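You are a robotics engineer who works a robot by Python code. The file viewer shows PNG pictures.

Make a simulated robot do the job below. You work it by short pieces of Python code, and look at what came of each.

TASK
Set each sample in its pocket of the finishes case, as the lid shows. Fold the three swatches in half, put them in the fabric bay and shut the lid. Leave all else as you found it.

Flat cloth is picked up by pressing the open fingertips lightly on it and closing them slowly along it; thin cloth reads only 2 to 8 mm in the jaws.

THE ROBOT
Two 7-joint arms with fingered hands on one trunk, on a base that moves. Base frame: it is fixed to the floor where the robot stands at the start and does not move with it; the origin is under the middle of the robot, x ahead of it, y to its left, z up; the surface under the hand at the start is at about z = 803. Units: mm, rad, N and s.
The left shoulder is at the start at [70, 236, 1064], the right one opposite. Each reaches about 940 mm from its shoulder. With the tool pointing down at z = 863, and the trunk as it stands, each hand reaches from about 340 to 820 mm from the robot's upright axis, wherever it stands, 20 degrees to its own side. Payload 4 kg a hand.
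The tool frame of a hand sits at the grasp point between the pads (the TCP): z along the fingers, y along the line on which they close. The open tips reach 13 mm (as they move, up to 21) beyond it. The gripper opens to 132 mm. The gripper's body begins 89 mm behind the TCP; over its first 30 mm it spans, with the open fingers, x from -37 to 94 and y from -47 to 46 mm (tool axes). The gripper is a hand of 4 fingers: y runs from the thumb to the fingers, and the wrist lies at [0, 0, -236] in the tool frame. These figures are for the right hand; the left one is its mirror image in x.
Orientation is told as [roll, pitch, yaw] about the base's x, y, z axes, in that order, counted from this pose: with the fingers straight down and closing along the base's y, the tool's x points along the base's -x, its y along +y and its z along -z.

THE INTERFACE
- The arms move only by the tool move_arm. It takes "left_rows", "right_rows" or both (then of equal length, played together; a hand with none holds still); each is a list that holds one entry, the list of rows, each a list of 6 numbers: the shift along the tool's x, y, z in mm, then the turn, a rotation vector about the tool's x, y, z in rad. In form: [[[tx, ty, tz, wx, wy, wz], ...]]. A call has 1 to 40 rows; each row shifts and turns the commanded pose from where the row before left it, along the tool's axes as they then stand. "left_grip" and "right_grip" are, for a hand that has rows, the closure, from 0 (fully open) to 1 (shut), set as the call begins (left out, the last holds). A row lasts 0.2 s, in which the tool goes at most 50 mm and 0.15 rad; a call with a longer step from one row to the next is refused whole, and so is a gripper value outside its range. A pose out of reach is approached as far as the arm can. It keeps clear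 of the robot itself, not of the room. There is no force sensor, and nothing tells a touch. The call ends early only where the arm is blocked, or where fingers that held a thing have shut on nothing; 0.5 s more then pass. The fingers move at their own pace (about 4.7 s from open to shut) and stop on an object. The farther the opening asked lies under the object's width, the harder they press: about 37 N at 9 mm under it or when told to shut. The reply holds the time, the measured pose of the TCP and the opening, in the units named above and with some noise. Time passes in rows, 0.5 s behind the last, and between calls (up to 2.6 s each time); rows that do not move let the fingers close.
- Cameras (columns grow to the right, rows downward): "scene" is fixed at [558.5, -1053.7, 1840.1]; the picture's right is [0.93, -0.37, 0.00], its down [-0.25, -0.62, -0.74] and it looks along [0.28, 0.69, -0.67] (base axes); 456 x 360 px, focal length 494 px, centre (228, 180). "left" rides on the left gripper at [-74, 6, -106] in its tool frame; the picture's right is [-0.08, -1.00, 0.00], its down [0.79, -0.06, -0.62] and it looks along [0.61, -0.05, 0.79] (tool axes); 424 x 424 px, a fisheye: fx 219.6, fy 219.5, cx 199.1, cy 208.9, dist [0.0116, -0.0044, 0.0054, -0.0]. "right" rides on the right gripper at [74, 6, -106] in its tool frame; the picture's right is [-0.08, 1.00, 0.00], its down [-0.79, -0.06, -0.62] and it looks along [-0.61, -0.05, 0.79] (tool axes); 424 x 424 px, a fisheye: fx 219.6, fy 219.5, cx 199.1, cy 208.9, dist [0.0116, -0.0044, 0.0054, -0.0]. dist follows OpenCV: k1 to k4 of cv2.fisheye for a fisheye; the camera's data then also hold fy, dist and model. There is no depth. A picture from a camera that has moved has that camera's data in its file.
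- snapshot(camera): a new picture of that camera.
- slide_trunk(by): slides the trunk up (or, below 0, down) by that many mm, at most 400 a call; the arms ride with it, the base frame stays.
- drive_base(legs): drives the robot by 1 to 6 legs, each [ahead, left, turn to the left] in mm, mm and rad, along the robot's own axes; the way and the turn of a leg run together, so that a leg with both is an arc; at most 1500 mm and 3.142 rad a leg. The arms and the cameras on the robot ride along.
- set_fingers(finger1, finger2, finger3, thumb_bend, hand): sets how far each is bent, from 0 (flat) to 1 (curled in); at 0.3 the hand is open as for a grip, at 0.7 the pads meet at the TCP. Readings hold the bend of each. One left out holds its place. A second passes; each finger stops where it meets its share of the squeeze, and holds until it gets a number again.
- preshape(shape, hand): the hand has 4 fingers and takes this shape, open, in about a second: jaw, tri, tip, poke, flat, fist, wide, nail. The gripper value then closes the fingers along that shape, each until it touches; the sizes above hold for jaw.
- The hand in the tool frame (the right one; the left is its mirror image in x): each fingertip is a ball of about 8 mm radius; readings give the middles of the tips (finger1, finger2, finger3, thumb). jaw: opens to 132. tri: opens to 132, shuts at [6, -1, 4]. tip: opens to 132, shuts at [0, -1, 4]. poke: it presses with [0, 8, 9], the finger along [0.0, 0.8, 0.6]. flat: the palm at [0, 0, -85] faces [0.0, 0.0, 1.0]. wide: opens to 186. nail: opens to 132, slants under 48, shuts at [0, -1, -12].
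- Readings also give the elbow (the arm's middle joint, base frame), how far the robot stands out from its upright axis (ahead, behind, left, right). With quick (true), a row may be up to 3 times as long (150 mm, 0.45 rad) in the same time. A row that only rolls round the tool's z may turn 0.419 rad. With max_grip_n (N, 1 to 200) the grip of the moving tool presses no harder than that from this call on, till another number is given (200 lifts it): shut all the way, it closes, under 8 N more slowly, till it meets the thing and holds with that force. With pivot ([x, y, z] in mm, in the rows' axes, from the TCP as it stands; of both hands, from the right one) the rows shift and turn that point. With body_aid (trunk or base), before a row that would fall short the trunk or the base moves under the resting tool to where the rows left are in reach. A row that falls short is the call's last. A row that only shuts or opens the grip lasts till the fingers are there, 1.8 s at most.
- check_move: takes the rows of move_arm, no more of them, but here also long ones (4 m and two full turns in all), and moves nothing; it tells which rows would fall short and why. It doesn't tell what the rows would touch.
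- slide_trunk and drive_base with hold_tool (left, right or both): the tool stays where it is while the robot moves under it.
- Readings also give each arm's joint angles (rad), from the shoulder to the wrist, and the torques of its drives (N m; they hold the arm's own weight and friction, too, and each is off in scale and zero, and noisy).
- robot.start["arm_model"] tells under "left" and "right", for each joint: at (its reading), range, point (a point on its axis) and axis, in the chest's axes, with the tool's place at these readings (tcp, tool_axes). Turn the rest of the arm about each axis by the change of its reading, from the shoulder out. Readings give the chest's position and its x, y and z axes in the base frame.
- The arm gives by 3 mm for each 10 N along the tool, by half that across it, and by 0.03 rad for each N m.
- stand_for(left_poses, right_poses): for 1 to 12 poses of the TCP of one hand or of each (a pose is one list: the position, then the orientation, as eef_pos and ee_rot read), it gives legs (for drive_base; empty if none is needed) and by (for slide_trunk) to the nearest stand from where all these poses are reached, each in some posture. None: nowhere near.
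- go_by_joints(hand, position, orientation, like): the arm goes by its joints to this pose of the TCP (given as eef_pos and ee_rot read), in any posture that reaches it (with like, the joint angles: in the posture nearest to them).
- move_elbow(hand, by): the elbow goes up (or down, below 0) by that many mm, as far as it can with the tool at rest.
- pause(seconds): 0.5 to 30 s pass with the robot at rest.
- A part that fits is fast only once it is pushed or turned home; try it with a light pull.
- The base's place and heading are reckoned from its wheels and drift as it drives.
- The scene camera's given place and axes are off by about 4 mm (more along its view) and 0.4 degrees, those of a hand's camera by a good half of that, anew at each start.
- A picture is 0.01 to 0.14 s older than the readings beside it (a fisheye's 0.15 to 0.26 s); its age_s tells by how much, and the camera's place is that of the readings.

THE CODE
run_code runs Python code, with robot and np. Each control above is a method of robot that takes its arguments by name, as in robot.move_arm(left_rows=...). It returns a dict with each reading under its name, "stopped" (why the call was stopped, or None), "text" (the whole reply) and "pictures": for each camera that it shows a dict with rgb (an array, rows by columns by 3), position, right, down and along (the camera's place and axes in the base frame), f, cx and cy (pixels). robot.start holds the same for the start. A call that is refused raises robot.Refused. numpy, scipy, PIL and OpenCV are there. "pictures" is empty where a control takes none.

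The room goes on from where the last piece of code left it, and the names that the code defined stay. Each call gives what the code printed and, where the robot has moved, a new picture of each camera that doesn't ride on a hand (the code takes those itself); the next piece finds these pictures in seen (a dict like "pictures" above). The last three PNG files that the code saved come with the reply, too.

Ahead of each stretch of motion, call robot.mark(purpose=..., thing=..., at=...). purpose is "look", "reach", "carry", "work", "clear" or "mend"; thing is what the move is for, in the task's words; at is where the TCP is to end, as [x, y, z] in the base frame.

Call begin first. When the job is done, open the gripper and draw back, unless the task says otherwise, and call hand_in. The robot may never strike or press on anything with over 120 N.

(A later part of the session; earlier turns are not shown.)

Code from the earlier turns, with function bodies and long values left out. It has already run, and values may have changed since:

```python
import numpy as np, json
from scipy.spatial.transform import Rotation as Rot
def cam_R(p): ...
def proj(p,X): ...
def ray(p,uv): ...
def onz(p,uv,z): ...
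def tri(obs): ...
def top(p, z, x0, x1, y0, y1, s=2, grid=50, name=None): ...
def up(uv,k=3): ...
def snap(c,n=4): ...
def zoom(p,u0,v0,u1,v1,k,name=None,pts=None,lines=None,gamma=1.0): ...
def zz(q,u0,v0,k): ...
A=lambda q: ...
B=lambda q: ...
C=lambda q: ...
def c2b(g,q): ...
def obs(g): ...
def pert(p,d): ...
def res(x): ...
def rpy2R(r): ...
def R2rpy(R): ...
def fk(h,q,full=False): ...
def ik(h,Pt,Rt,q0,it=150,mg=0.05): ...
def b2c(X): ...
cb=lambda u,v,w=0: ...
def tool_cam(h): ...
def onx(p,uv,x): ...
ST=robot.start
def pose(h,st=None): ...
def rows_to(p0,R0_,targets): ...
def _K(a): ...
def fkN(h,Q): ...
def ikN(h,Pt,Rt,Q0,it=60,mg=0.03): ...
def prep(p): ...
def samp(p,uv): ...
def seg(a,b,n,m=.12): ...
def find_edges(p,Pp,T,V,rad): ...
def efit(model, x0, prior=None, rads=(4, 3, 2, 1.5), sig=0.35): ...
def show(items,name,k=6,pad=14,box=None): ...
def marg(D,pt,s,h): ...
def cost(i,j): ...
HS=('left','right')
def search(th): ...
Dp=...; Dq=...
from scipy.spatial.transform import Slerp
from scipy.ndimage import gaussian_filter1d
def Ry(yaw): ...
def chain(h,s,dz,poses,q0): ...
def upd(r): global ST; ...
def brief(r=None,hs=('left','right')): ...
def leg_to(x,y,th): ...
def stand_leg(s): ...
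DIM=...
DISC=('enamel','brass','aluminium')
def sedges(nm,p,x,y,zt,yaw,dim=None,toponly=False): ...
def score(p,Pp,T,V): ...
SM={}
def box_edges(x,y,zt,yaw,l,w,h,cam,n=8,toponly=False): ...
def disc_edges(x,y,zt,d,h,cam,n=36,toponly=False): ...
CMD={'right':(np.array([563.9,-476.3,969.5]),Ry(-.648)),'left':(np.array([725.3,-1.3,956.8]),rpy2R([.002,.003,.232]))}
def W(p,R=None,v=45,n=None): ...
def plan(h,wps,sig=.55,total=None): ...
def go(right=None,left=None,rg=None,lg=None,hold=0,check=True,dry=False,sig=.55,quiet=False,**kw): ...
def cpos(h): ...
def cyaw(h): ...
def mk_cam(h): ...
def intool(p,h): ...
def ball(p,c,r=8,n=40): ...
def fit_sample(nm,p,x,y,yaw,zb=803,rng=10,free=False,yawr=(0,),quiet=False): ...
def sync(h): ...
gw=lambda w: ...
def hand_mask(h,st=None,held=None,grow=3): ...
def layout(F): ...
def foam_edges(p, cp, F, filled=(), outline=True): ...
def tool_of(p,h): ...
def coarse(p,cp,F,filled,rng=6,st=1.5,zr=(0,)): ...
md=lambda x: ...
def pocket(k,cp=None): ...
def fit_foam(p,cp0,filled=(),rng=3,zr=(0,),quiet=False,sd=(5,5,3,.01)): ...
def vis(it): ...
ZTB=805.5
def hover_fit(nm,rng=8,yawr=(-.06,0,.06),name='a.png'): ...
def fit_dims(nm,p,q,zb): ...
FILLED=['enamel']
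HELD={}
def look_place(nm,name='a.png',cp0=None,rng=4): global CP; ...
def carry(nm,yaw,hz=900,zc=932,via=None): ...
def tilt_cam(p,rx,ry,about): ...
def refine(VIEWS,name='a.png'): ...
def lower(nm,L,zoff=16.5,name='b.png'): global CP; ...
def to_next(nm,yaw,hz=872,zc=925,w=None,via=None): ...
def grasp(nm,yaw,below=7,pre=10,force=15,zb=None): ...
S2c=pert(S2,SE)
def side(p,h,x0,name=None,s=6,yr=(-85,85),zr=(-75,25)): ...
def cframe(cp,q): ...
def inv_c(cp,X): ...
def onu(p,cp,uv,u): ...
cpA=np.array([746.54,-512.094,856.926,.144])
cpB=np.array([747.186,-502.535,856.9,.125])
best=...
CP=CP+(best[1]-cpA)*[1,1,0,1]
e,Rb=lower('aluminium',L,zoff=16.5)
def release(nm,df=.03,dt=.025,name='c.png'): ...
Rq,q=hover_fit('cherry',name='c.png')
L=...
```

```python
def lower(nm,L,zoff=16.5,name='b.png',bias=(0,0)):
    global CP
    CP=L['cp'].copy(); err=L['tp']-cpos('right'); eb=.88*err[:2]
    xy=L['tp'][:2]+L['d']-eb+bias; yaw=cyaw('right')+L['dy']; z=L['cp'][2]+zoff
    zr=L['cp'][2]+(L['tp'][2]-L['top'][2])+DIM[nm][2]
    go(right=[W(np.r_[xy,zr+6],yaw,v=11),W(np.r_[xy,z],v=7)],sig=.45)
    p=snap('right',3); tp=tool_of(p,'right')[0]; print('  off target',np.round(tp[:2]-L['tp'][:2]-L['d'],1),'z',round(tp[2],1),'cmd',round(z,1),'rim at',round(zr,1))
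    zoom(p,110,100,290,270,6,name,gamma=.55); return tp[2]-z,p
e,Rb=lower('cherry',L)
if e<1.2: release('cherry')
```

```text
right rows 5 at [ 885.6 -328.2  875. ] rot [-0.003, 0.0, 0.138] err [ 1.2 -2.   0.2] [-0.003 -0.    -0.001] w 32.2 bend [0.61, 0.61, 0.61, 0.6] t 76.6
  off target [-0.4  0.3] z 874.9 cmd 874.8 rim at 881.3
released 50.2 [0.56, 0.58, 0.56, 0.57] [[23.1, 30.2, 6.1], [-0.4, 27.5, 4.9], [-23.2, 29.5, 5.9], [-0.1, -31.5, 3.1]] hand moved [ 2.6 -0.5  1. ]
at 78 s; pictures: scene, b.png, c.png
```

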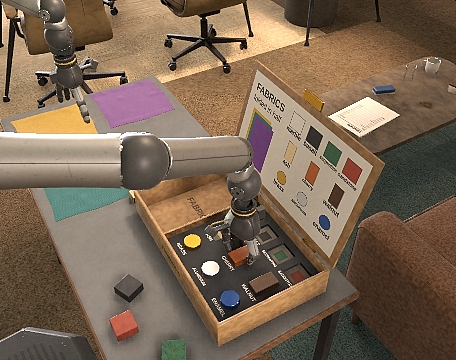

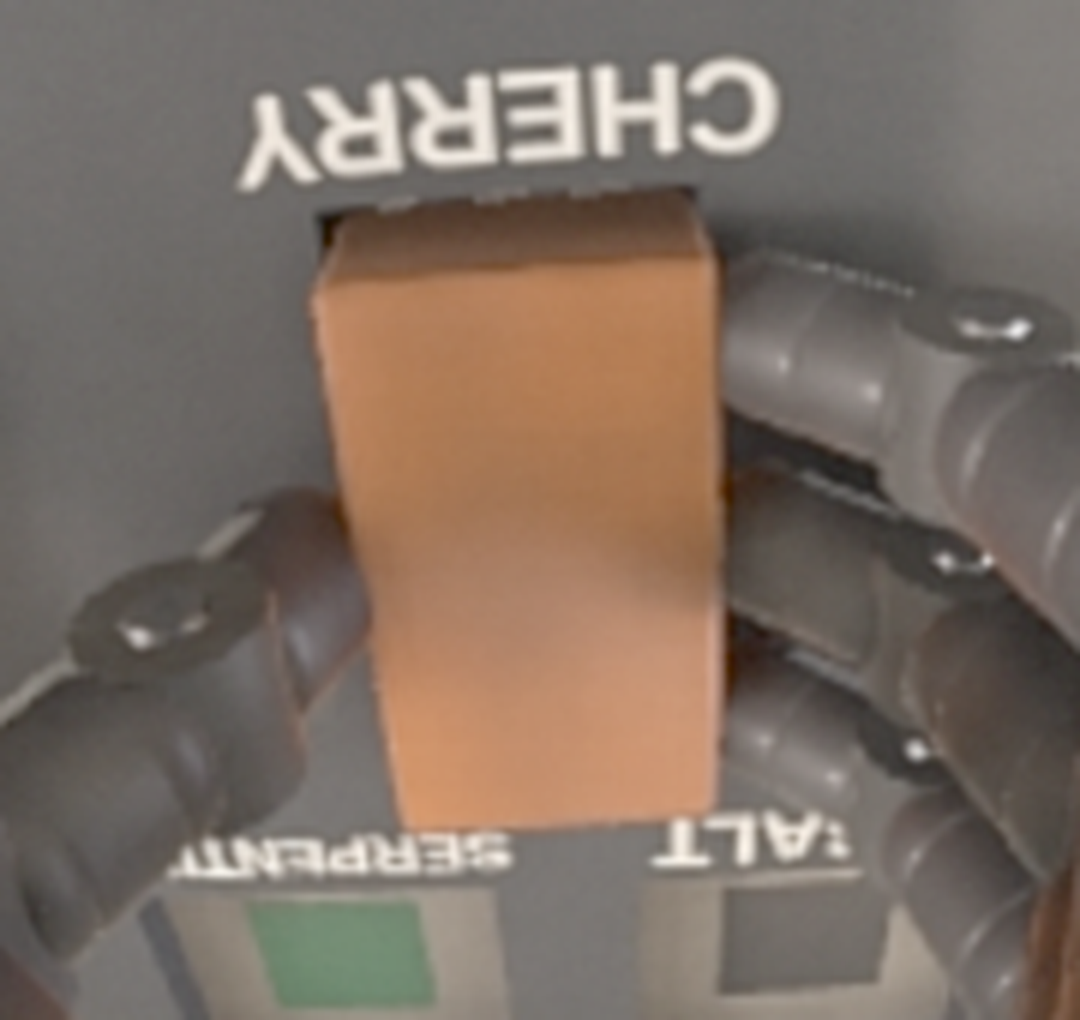

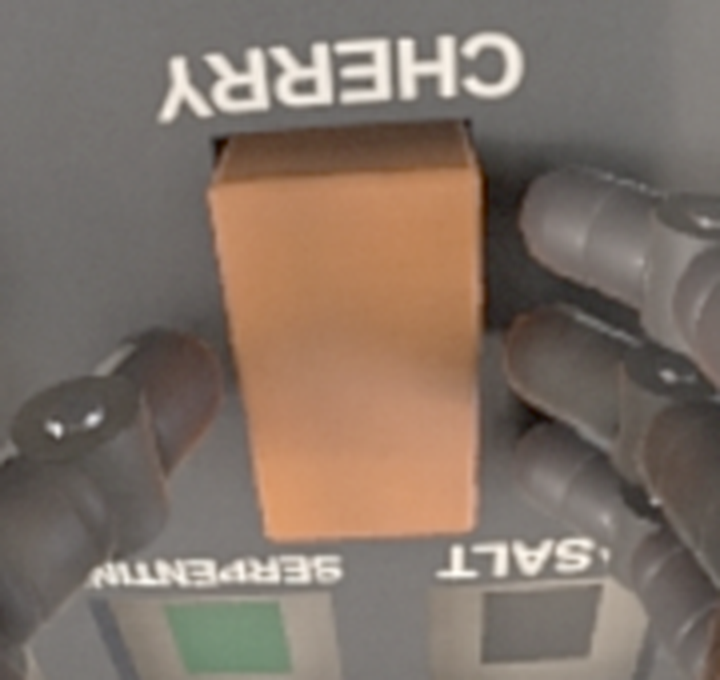

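```python
q,it=fit_sample('ash',Rq,710,38,.18,zb=ZTB,rng=8,yawr=(-.05,0,.05)); SM['ash']=q[:3]
print('ash in case frame',np.round(inv_c(CP,[q[0],q[1],0])[:2]))
t=SM['ash']; p=cpos('right'); robot.mark(purpose='reach',thing='ash sample',at=[t[0],t[1],828])
d=t[:2]-p[:2]; d/=np.linalg.norm(d)
go(right=[W(p+[0,0,24],v=22),W(np.r_[p[:2]+d*22,930],v=38),W(np.r_[t[:2]-d*10,926],t[2]+np.pi/2),W((t[0]-1,t[1]+4,900),v=25)],rg=gw(80))
Rq,q=hover_fit('ash'); print('ash in case frame',np.round(inv_c(CP,[q[0],q[1],0])[:2]))
zoom(Rq,0,0,424,330,3,'b.png',lines=[cframe(CP,[(0,497,28),(300,497,28)]),cframe(CP,[(0,497,-54),(300,497,-54)]),cframe(CP,[(0,497,-54),(0,497,28)])])
```

```text
ash [709.06  38.27   0.18  -0.  ] n 18 e 0.11 score 0.051
ash in case frame [ 27. 545.]
Traceback (most recent call last):
  File "code46", line 6, in <module>
    go(right=[W(p+[0,0,24],v=22),W(np.r_[p[:2]+d*22,930],v=38),W(np.r_[t[:2]-d*10,926],t[2]+np.pi/2),W((t[0]-1,t[1]+4,900),v=25)],rg=gw(80))
    ~~^^^^^^^^^^^^^^^^^^^^^^^^^^^^^^^^^^^^^^^^^^^^^^^^^^^^^^^^^^^^^^^^^^^^^^^^^^^^^^^^^^^^^^^^^^^^^^^^^^^^^^^^^^^^^^^^^^^^^^^^^^^^^^^^^^^^^^
  File "code22", line 49, in go
    r=upd(robot.move_arm(**a,**kw))
          ~~~~~~~~~~~~~~^^^^^^^^^^
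Refused: row 4 steps farther than a row can; nothing moved
at 78 s; pictures: scene
```

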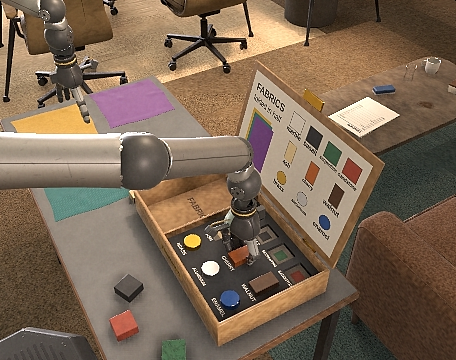

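```python
def plan(h,wps,sig=.55,total=None):
    p,R=CMD[h]; ts=[0.]; ps=[p]; Rs=[R]
    for q,Rq,v,n in wps:
        Rq=Rs[-1] if Rq is None else (Ry(Rq) if np.isscalar(Rq) else Rq)
        rv=Rot.from_matrix(Rs[-1].T@Rq).as_rotvec()
        d=max(np.linalg.norm(q-ps[-1])/v,np.linalg.norm(rv)/.145,n or 0,1e-3)
        ts.append(ts[-1]+d); ps.append(q); Rs.append(Rq)
    ts=np.array(ts); pad=1.2*sig
    N=int(np.ceil(ts[-1]+2*pad-1e-6)) if total is None else total
    ts=pad+ts*(N-2*pad)/ts[-1]
    tt=np.arange(-60,N*20+61)/20; tc=np.clip(tt,ts[0],ts[-1]); ps=np.array(ps)
    Pd=np.stack([np.interp(tc,ts,ps[:,i]) for i in range(3)],1); Qd=Slerp(ts,Rot.from_matrix(Rs))(tc).as_quat()
    for i in range(1,len(Qd)):
        if Qd[i]@Qd[i-1]<0: Qd[i]*=-1
    if sig>0: Pd=gaussian_filter1d(Pd,sig*20,axis=0,mode='nearest',truncate=2.2); Qd=gaussian_filter1d(Qd,sig*20,axis=0,mode='nearest',truncate=2.2)
    return [(Pd[60+20*k],Rot.from_quat(Qd[60+20*k]).as_matrix()) for k in range(1,N)]+[(ps[-1],Rs[-1])]
y0=cyaw('right'); y1=t[2]+np.pi/2
go(right=[W(p+[0,0,24],v=22),W(np.r_[p[:2]+d*22,930],y0+.13,v=38),W(np.r_[t[:2]-d*10,926],y1-.1),W((t[0]-2,t[1]+5,900),y1,v=25)],rg=gw(80))
Rq,q=hover_fit('ash'); print('ash in case frame',np.round(inv_c(CP,[q[0],q[1],0])[:2]))
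zoom(Rq,0,0,424,330,3,'b.png',lines=[cframe(CP,[(0,497,28),(300,497,28)]),cframe(CP,[(0,497,-54),(300,497,-54)]),cframe(CP,[(0,497,-54),(0,497,28)])])
```

```text
right rows 15 at [709.8  43.2 898.8] rot [0.0, 0.003, 1.747] err [ 2.7 -0.1 -1.2] [-0.003 -0.001 -0.002] w 77.6 bend [0.46, 0.46, 0.46, 0.48] t 81.5
ash [712.1   40.19   0.19   2.17] n 45 e 0.14 score 0.104
ash [712.03  40.76   0.19   0.02] n 45 e 0.29 score 0.102
ash in case frame [ 31. 547.]
at 81 s; pictures: scene, a.png, b.png
```

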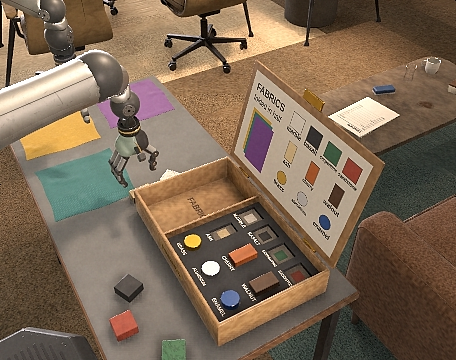

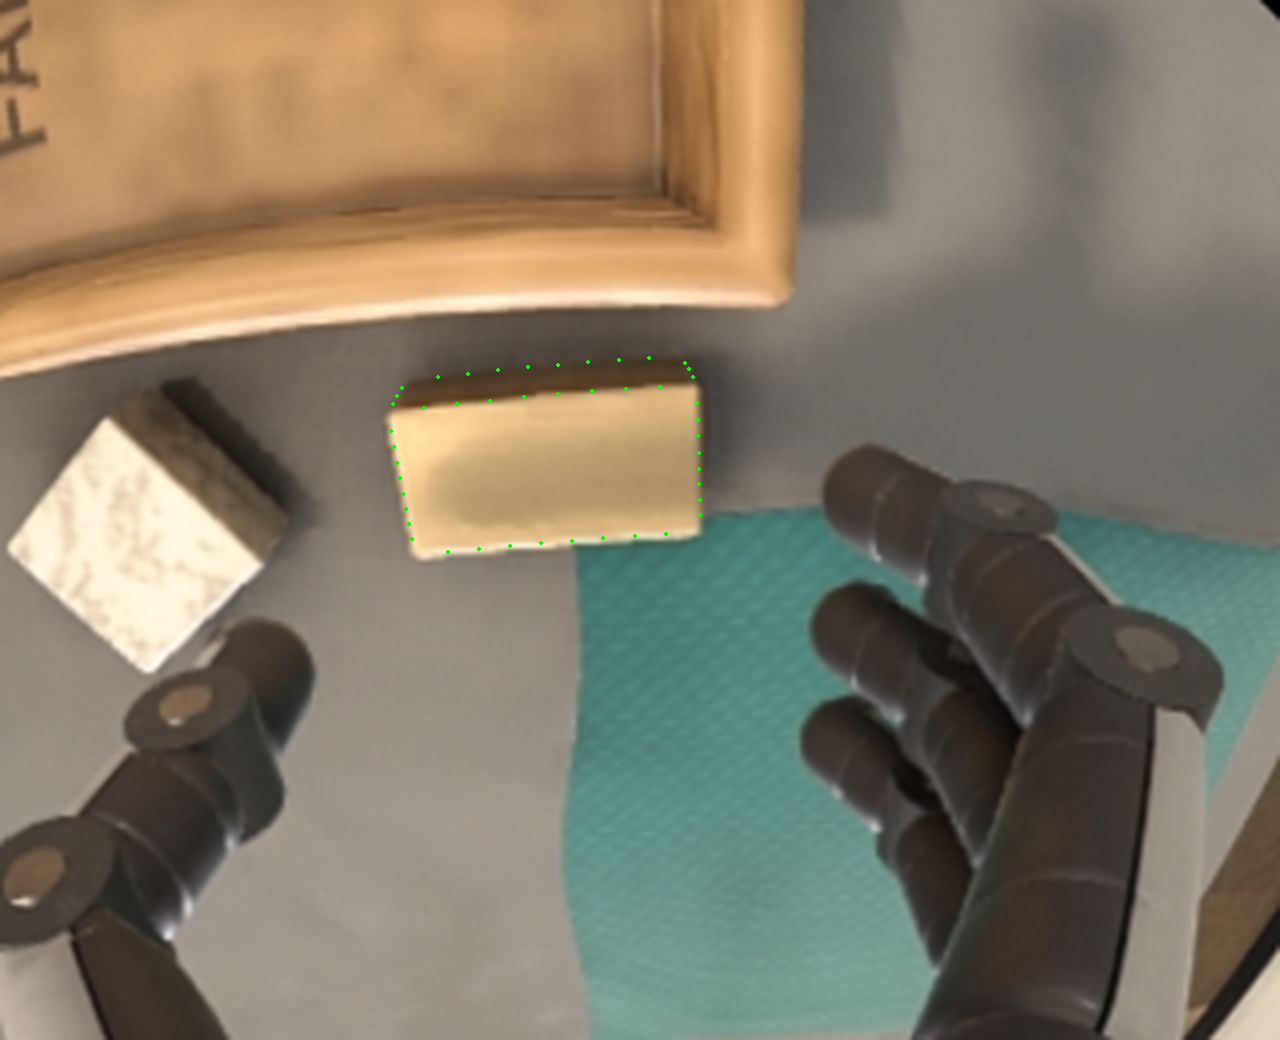

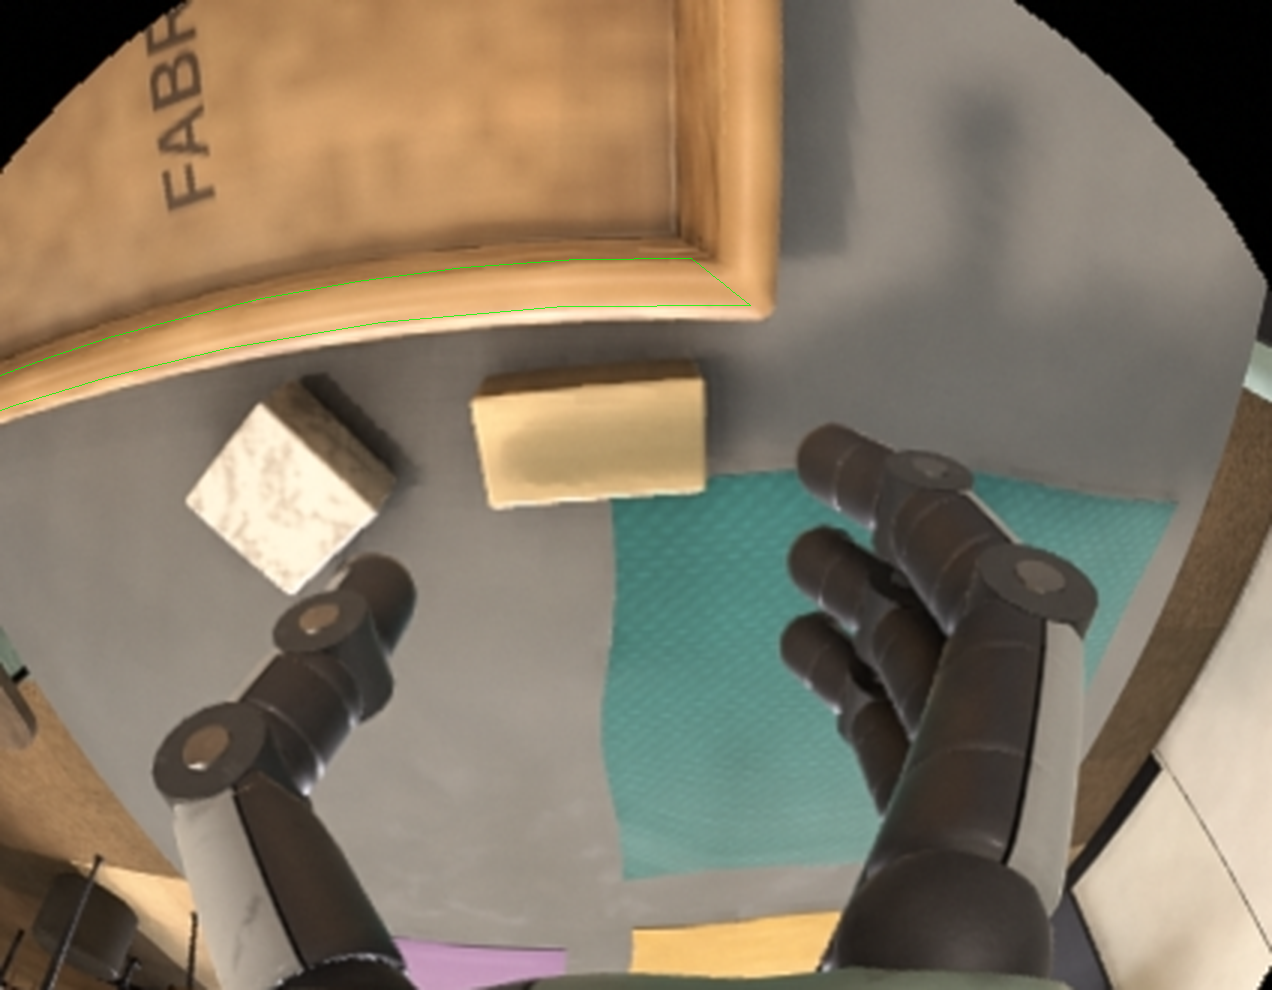

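```python
qm,_=fit_sample('marble',Rq,812,65,.76,zb=806.5,rng=6); SM['marble']=qm[:3]
DIM['ash']=(34,64,24); SM['ash']=np.array([712.05,40.5,.19+np.pi/2])
grasp('ash',SM['ash'][2],below=7,zb=806.5,pre=10)
zoom(snap('right',2),80,90,330,290,4,'b.png',gamma=.7)
```

```text
marble [810.99  67.07   0.77   0.02] n 43 e 0.14 score 0.11
right rows 6 at [712.3  40.8 827.6] rot [0.002, 0.003, 1.756] err [ 2.2  0.  -1.5] [-0.003  0.001 -0.005] w 73.6 bend [0.47, 0.48, 0.47, 0.48] t 82.9
right rows 1 at [712.6  40.3 827.7] rot [0.002, 0.005, 1.754] err [ 2.5 -0.5 -1.4] [-0.005  0.001 -0.007] w 57.0 bend [0.52, 0.51, 0.57, 0.52] t 84.6
[[23.0, 37.9, 4.3], [0.1, 39.8, 5.0], [-23.2, 29.6, 4.1], [0.4, -39.0, 3.4]]
at 85 s; pictures: scene, b.png
```

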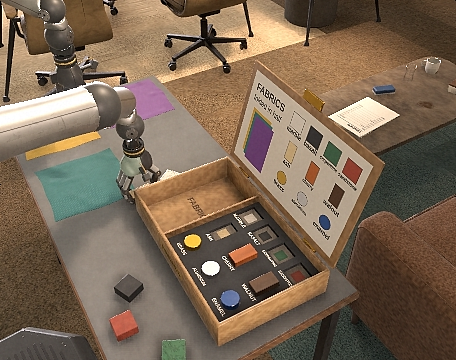

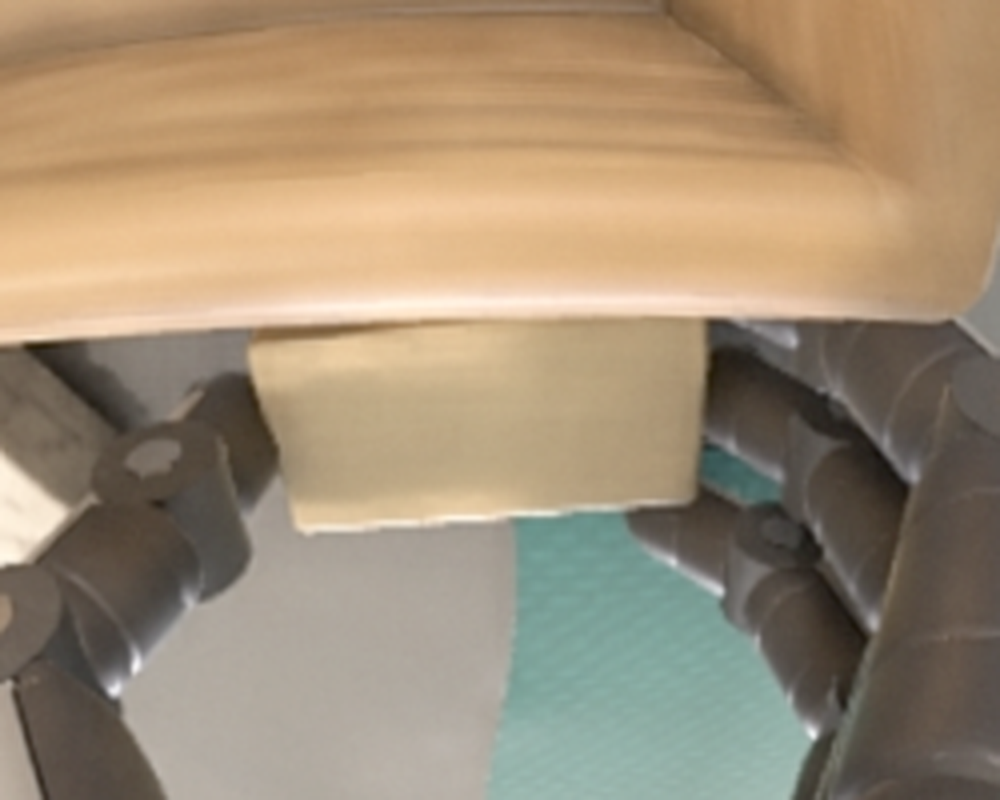

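```python
p=cpos('right'); tg=pocket('ash'); robot.mark(purpose='carry',thing='ash sample',at=[tg[0],tg[1],876]); e=pose('right')[0]-p
d=tg[:2]-p[:2]; d/=np.linalg.norm(d)
go(right=[W(p+[0,0,25],v=24),W(np.r_[p[:2]+[0,1],937],v=42),W(np.r_[tg[:2]-d*14,930],CP[3]+np.pi/2),W(np.r_[tg[:2]-[1.5,-1.5],904],v=20)])
L=look_place('ash',rng=6)
```

```text
right rows 13 at [ 872.2 -228.5  902.8] rot [-0.002, 0.004, 1.698] err [ 1.  -0.8 -1.2] [-0.004 -0.002 -0.002] w 56.8 bend [0.52, 0.51, 0.57, 0.52] t 88.3
ash [ 870.43 -231.21    1.72    2.32] n 28 e 0.26 score 0.065
  in tool [ 3.3  2.4 -4.6] dyaw 0.024
foam [ 751.489 -501.63   856.843    0.128] n 90 e 0.13
  pocket [ 872.5 -225.8  856.8] d [2.1 5.4] dyaw -0.025 err now [ 1.1  0.  -1.3]
at 88 s; pictures: scene, a.png
```

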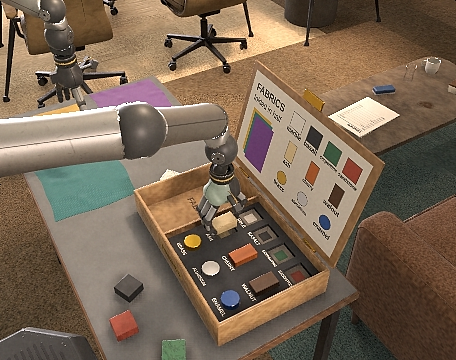

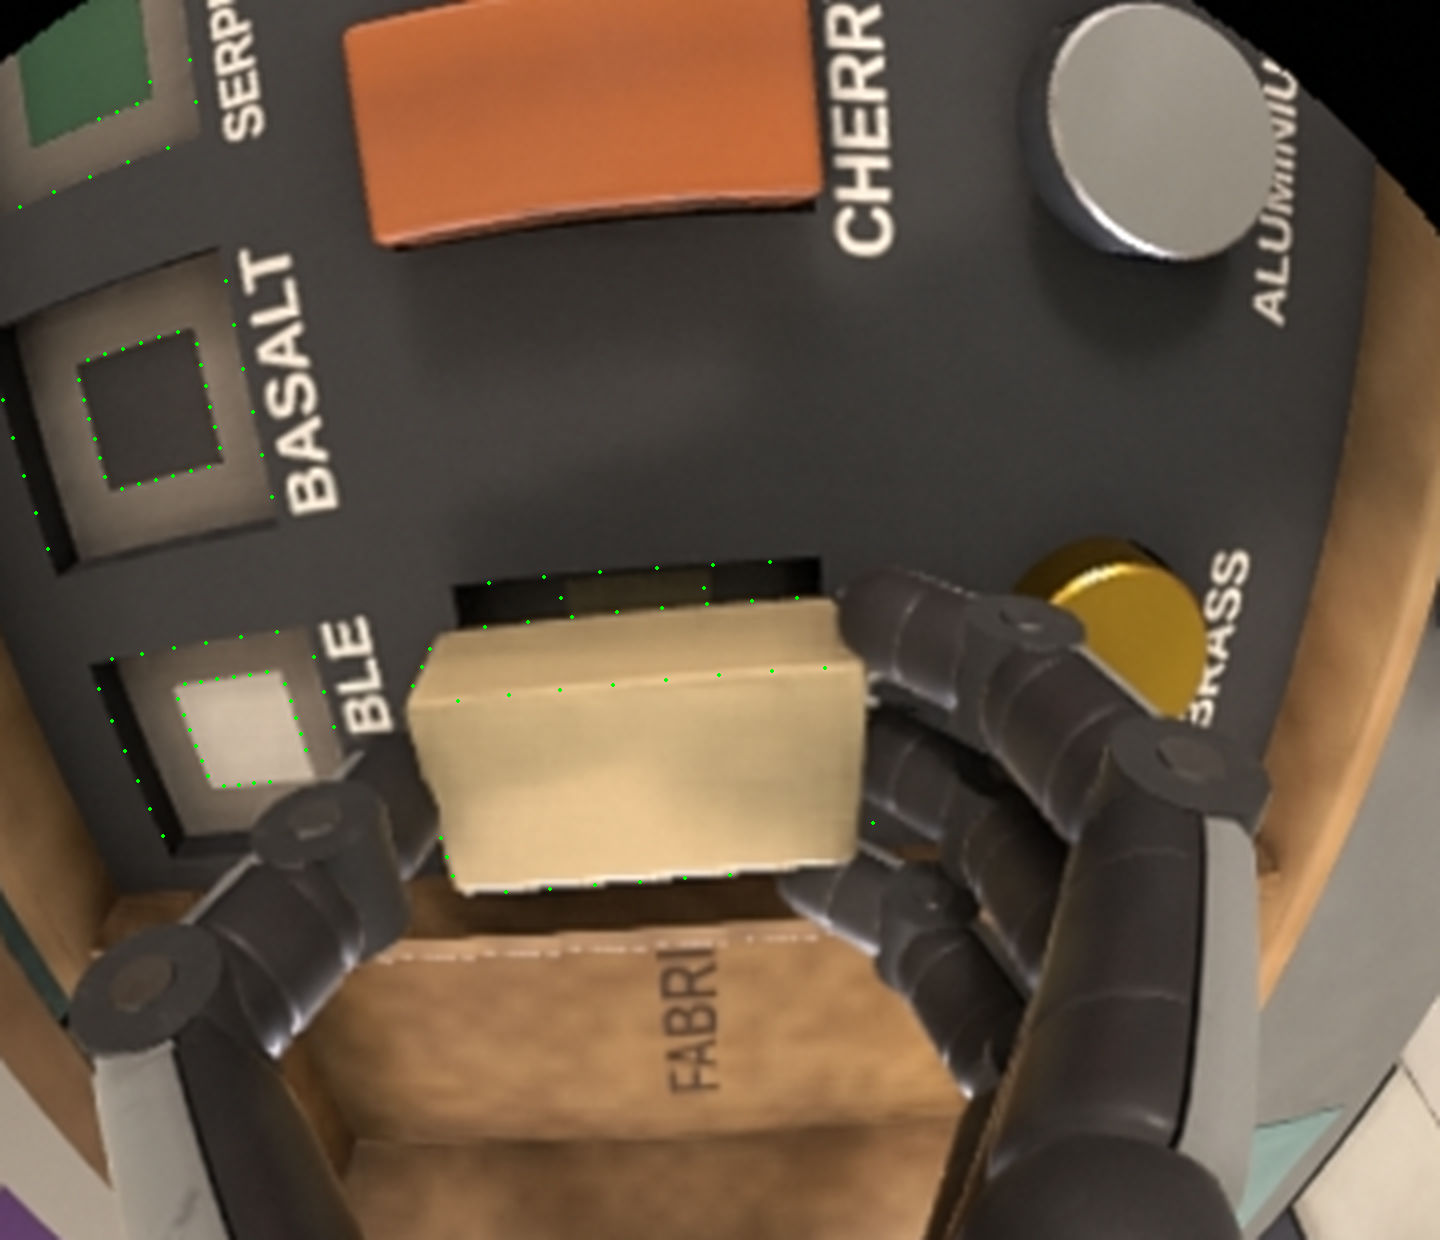

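```python
def fit_held(nm,L,name='b.png'):
    p=dict(L['p']); p['mask']=np.zeros((424,424),bool); qh=L['qh']; l,w,h=DIM[nm]
    def md(x):
        it=box_edges(x[0],x[1],x[2],x[3],l,w,h,p['position'],n=12); c=np.array(x[:3]); R=Rot.from_rotvec([x[4],x[5],0]).as_matrix()
        return [(p,(it[0]-c)@R.T+c,it[1]@R.T,it[2])]
    tp,tR=tool_of(p,'right'); best=None
    for dz in (-2,0,2):
        c=tp+tR@np.array([(4.7-HELD['below']+dz+2.3)*-.65+.8,0,4.7-HELD['below']+dz]); x0=np.r_[c,qh[2],0,0]
        x,n,e=efit(md,x0,prior=lambda x:(x-x0)/np.array([3,3,3,.05,.02,.02]),rads=(4,3,2,1.5)); s=score(*md(x)[0])
        if best is None or s>best[0]: best=(s,x,n,e)
    s,x,n,e=best
    print('held: in tool',np.round(tR.T@(x[:3]-tp),1),'dyaw',round(x[3]-R2rpy(tR)[2],3),'tilt',np.round(x[4:],3),n,round(e,2))
    show(md(x),name,k=7,pad=12)
    bot=x[:3]+Rot.from_rotvec([x[4],x[5],0]).apply([0,0,-h])
    L['d']=L['pk'][:2]-bot[:2]; L['dy']=(L['cp'][3]-x[3]+np.pi/4)%(np.pi/2)-np.pi/4; L['top']=x[:3]; print('  d',np.round(L['d'],1),'dy',round(L['dy'],3))
fit_held('ash',L)
```

```text
held: in tool [ 2.3  1.2 -1.8] dyaw 0.021 tilt [0.028 0.005] 63 0.26
  d [1.1 3.6] dy -0.022
at 88 s; pictures: b.png
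```

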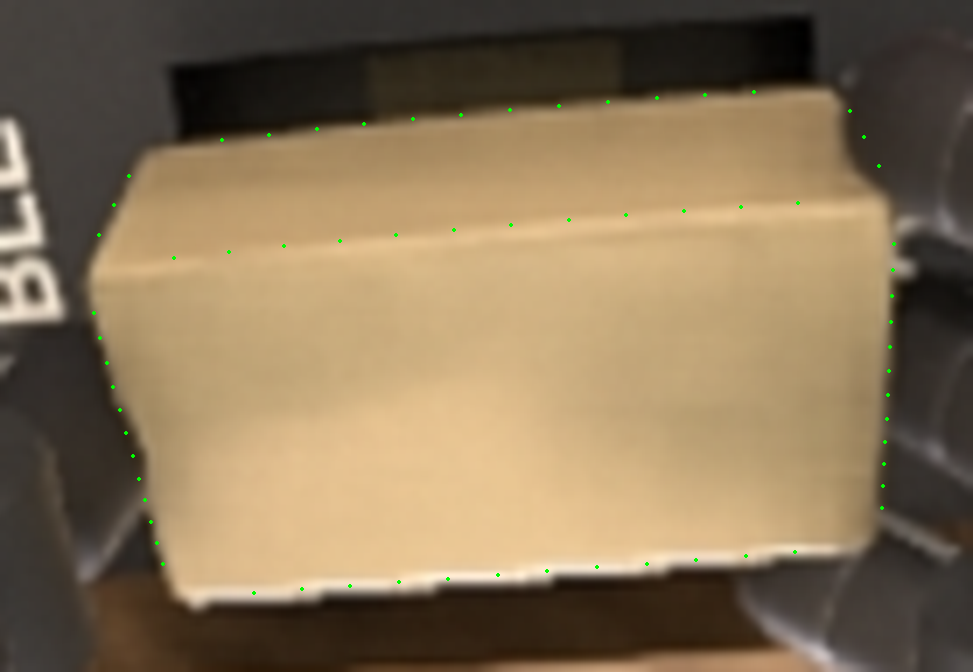

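```python
e,Rb=lower('ash',L,zoff=17)
if e<1.2: release('ash',df=.025,dt=.02)
DIM['ash']=(64,34,24)
```

```text
right rows 5 at [ 873.6 -226.9  874.6] rot [0.004, 0.003, 1.674] err [ 1.1 -2.8  0.8] [-0.003  0.004 -0.004] w 57.2 bend [0.52, 0.51, 0.57, 0.52] t 89.8
  off target [ 0.3 -2.2] z 874.4 cmd 873.8 rim at 879.1
released 70.4 [0.51, 0.49, 0.56, 0.5] [[22.9, 38.8, 4.7], [-0.2, 42.3, 5.3], [-22.6, 30.5, 4.5], [0.0, -42.8, 3.3]] hand moved [ 0.6 -0.4  0.9]
at 91 s; pictures: scene, b.png, c.png
```

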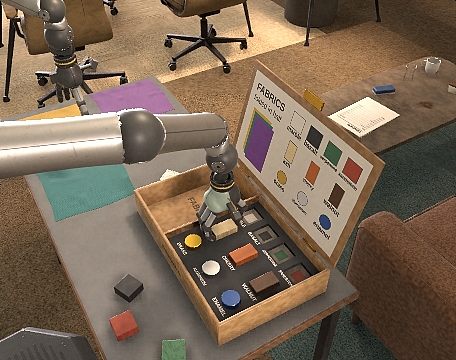

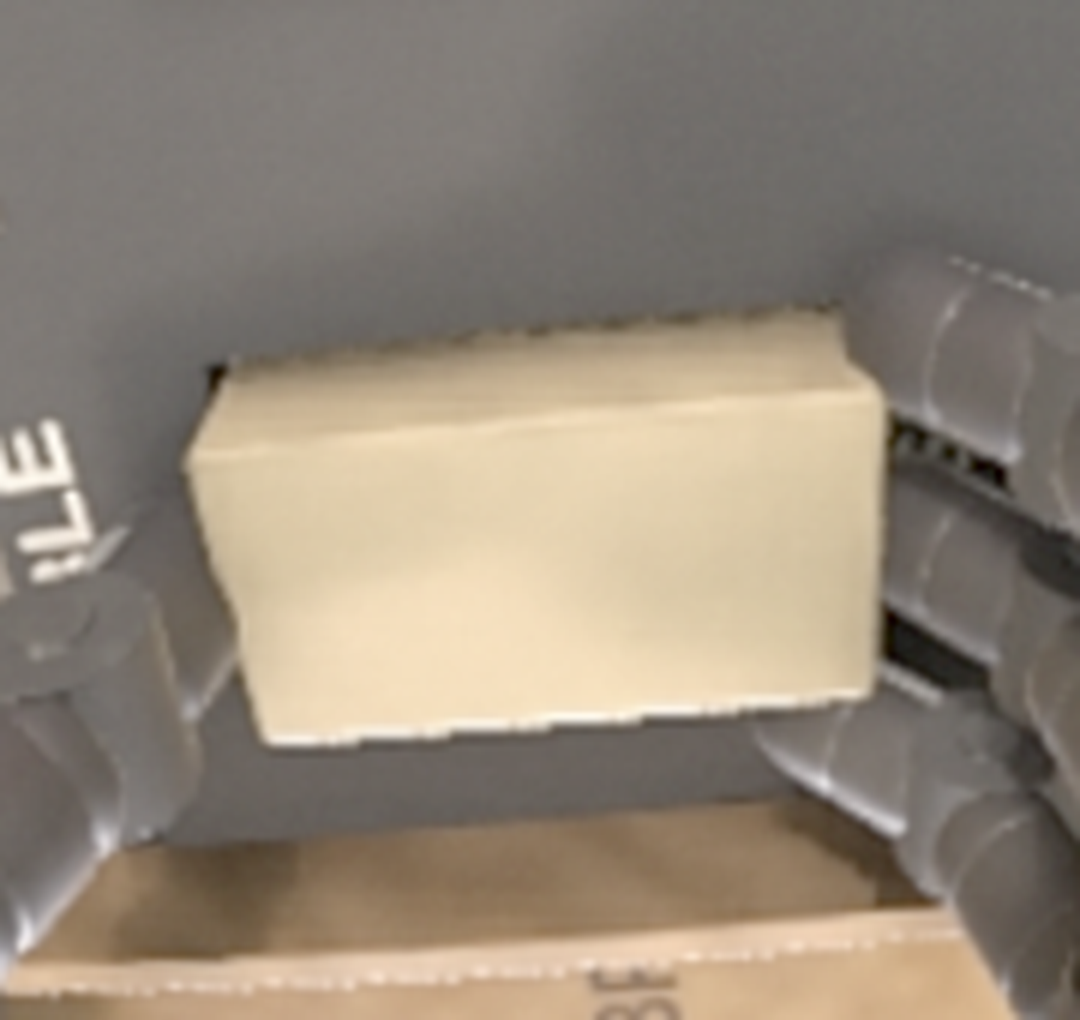

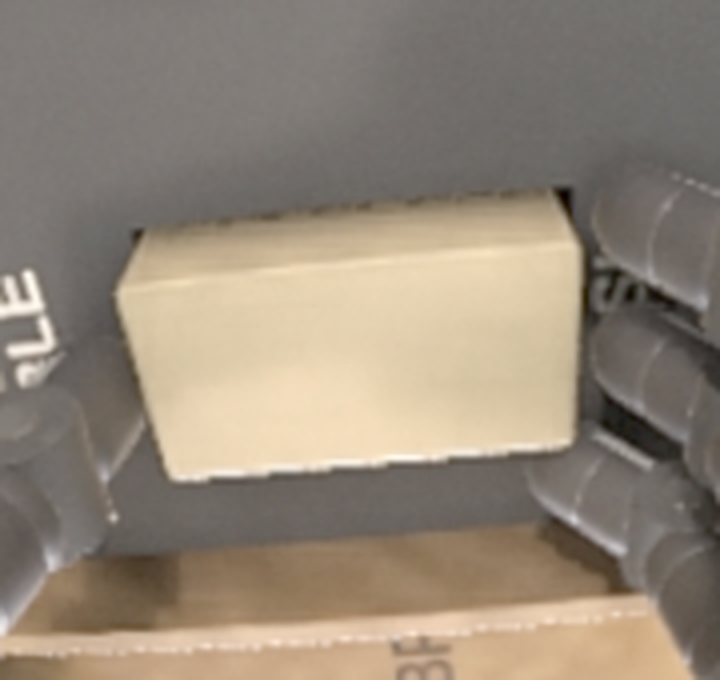

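```python
SM['sandstone']=np.array([563,-382,.13+np.pi/2])
to_next('sandstone',.13+np.pi/2,w=66,hz=875)
Rq,q=hover_fit('sandstone')
for nm in ('basalt','serpentine'):
    try: qq,_=fit_sample(nm,Rq,*SM[nm][:3],zb=ZTB,rng=6)
    except Exception as ex: print(nm,ex)
tg={k:b2c(pocket(k))[:2] for k in ('sandstone','serpentine','basalt','marble')}
sm={k:b2c([SM[k][0],SM[k][1],803])[:2] for k in ('serpentine','basalt','marble')}
for s in ((-452,462,.21),(-448,462,.2),(-445,470,.19),(-450,480,.19),(-440,480,.17),(-445,490,.2)):
    s=np.array(s,float); print(s,{k[:4]:int(marg(Dq,v,s,'right')) for k,v in tg.items()},{k[:4]:int(marg(Dp,v,s,'right')) for k,v in sm.items()})
```

```text
right rows 12 at [ 563.2 -382.8  875. ] rot [0.0, -0.003, 1.7] err [ 0.2 -0.8  0. ] [ 0.003  0.    -0.001] w 65.6 bend [0.5, 0.5, 0.5, 0.5] t 94.0
sandstone [ 561.59 -382.57    1.7     0.23] n 46 e 0.25 score 0.099
sandstone [ 561.58 -382.51    1.7     0.  ] n 46 e 0.27 score 0.11
basalt [ 596.93 -285.11    0.56   -0.02] n 51 e 0.28 score 0.103
serpentine [ 646.87 -489.89   -0.3    -0.  ] n 27 e 0.13 score 0.056
[-452.    462.      0.21] {'sand': 25, 'serp': 36, 'basa': 36, 'marb': 45} {'serp': 15, 'basa': 25, 'marb': 26}
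[-448.   462.     0.2] {'sand': 17, 'serp': 36, 'basa': 39, 'marb': 45} {'serp': 15, 'basa': 25, 'marb': 36}
[-445.    470.      0.19] {'sand': 17, 'serp': 36, 'basa': 36, 'marb': 45} {'serp': 15, 'basa': 15, 'marb': 36}
[-450.    480.      0.19] {'sand': 15, 'serp': 23, 'basa': 35, 'marb': 35} {'serp': 25, 'basa': 26, 'marb': 39}
[-440.    480.      0.17] {'sand': 17, 'serp': 26, 'basa': 39, 'marb': 45} {'serp': 25, 'basa': 17, 'marb': 45}
[-445.   490.     0.2] {'sand': -5, 'serp': 36, 'basa': 45, 'marb': 39} {'serp': 15, 'basa': 25, 'marb': 53}
at 94 s; pictures: scene, a.png
```

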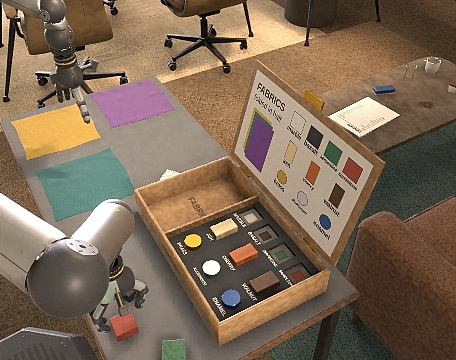

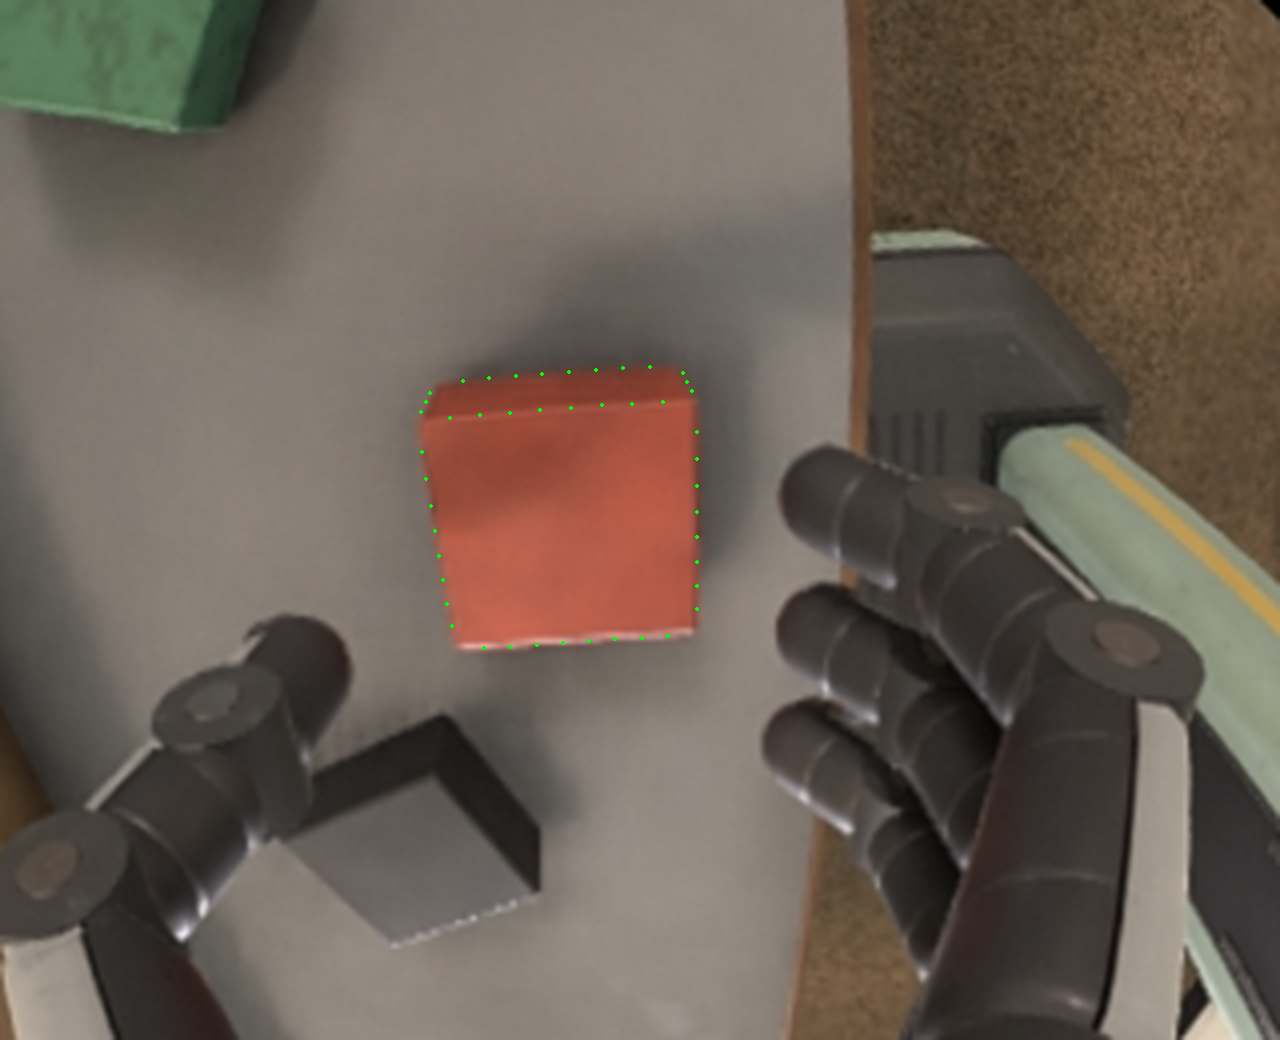

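```python
def drive(lg,**kw):
    t0=ST['robot x, y, heading'][2]; r=upd(robot.drive_base(legs=[lg] if np.isscalar(lg[0]) else lg,**kw)); dt=r['robot x, y, heading'][2]-t0
    for h in HS:
        held=kw.get('hold_tool') in (h,'both')
        CMD[h]=(pose(h)[0],CMD[h][1] if held else Rot.from_rotvec([0,0,dt]).as_matrix()@CMD[h][1])
        print(h,ST[h+'_eef_pos'],ST[h+'_ee_rot'],'cmd rot',np.round(R2rpy(CMD[h][1]),3),'w',ST[h+'_width'])
    print('base',r['robot x, y, heading'],'t',r['time_s'])
grasp('sandstone',q[2],below=6.5,pre=10)
p=cpos('right'); tg=pocket('sandstone'); robot.mark(purpose='carry',thing='sandstone sample',at=[tg[0],tg[1],876])
go(right=[W(p+[0,0,25],v=24),W(p+[35,-20,108])])
drive(stand_leg(np.array([-450,462,.21])))
```

```text
right rows 4 at [ 561.6 -382.6  827.6] rot [0.0, -0.001, 1.7] err [ 0.5 -0.8 -0.3] [ 0.001  0.    -0.003] w 60.0 bend [0.52, 0.52, 0.52, 0.51] t 95.2
right rows 1 at [ 562.1 -382.7  827.5] rot [0.0, -0.003, 1.7] err [ 1.  -0.9 -0.4] [ 0.003  0.    -0.003] w 47.8 bend [0.56, 0.56, 0.56, 0.55] t 96.5
[[23.3, 31.3, 4.6], [-0.6, 32.4, 5.4], [-23.0, 32.6, 5.1], [-0.6, -33.1, 3.4]]
right rows 5 at [ 596.5 -401.9  935.5] rot [0.002, -0.004, 1.698] err [ 0.4 -0.1 -0.4] [ 0.004  0.003 -0.005] w 47.6 bend [0.56, 0.56, 0.56, 0.55] t 98.5
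left [598.0, 351.9, 989.6] [0.0, 0.005, 0.344] cmd rot [0.002 0.003 0.347] w 132.0
right [677.0, -346.7, 934.0] [0.005, 0.002, 1.811] cmd rot [0.    0.    1.818] w 47.6
base [233.3, -117.3, 0.352] t 100.1
at 100 s; pictures: scene
```

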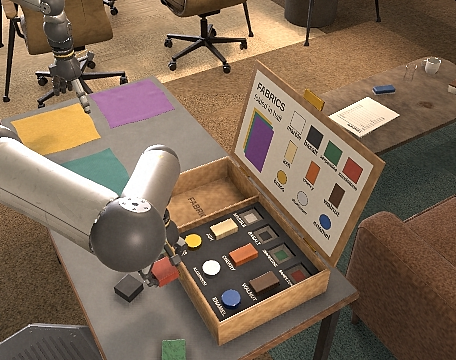

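```python
CMD['right']=(CMD['right'][0],Ry(1.813))
eu=np.array([np.cos(CP[3]),np.sin(CP[3])]); ev=np.array([-eu[1],eu[0]])
tg=pocket('sandstone'); h_=tg[:2]-8*eu+6*ev; p=cpos('right'); d=h_-p[:2]; d/=np.linalg.norm(d)
go(right=[W(np.r_[h_-d*25,930],CP[3]+np.pi/2),W(np.r_[h_,907],v=18)])
L=look_place('sandstone',rng=7.5); fit_held('sandstone',L); brief(hs=('right',))
```

```text
right rows 10 at [ 979.  -421.8  907.6] rot [0.004, 0.003, 1.698] err [-2.  -1.8  0.6] [-0.003  0.004 -0.   ] w 47.6 bend [0.56, 0.56, 0.56, 0.55] t 103.0
sandstone [ 979.02 -421.97    1.7    -0.1 ] n 34 e 0.27 score 0.078
  in tool [ 1.1  0.4 -1.7] dyaw 0.006
foam [ 754.814 -502.231  859.859    0.13 ] n 65 e 0.18
  pocket [ 992.8 -425.   859.9] d [13.8 -3. ] dyaw -0.003 err now [-1.7 -0.9  0.7]
held: in tool [ 0.7  0.2 -0.8] dyaw 0.003 tilt [ 0.015 -0.002] 64 0.14
  d [13.6 -3.7] dy -0.0
right [979.0, -421.8, 907.6] [0.004, 0.003, 1.698] w 47.6 bend [0.56, 0.56, 0.56, 0.55] q [1.473, 0.791, -2.026, 0.763, -1.141, 0.316, -1.288]
t 103.0 base [233.0, -117.4, 0.352] chest [239.8, -118.4, 1361.6]
at 103 s; pictures: scene, a.png, b.png
```

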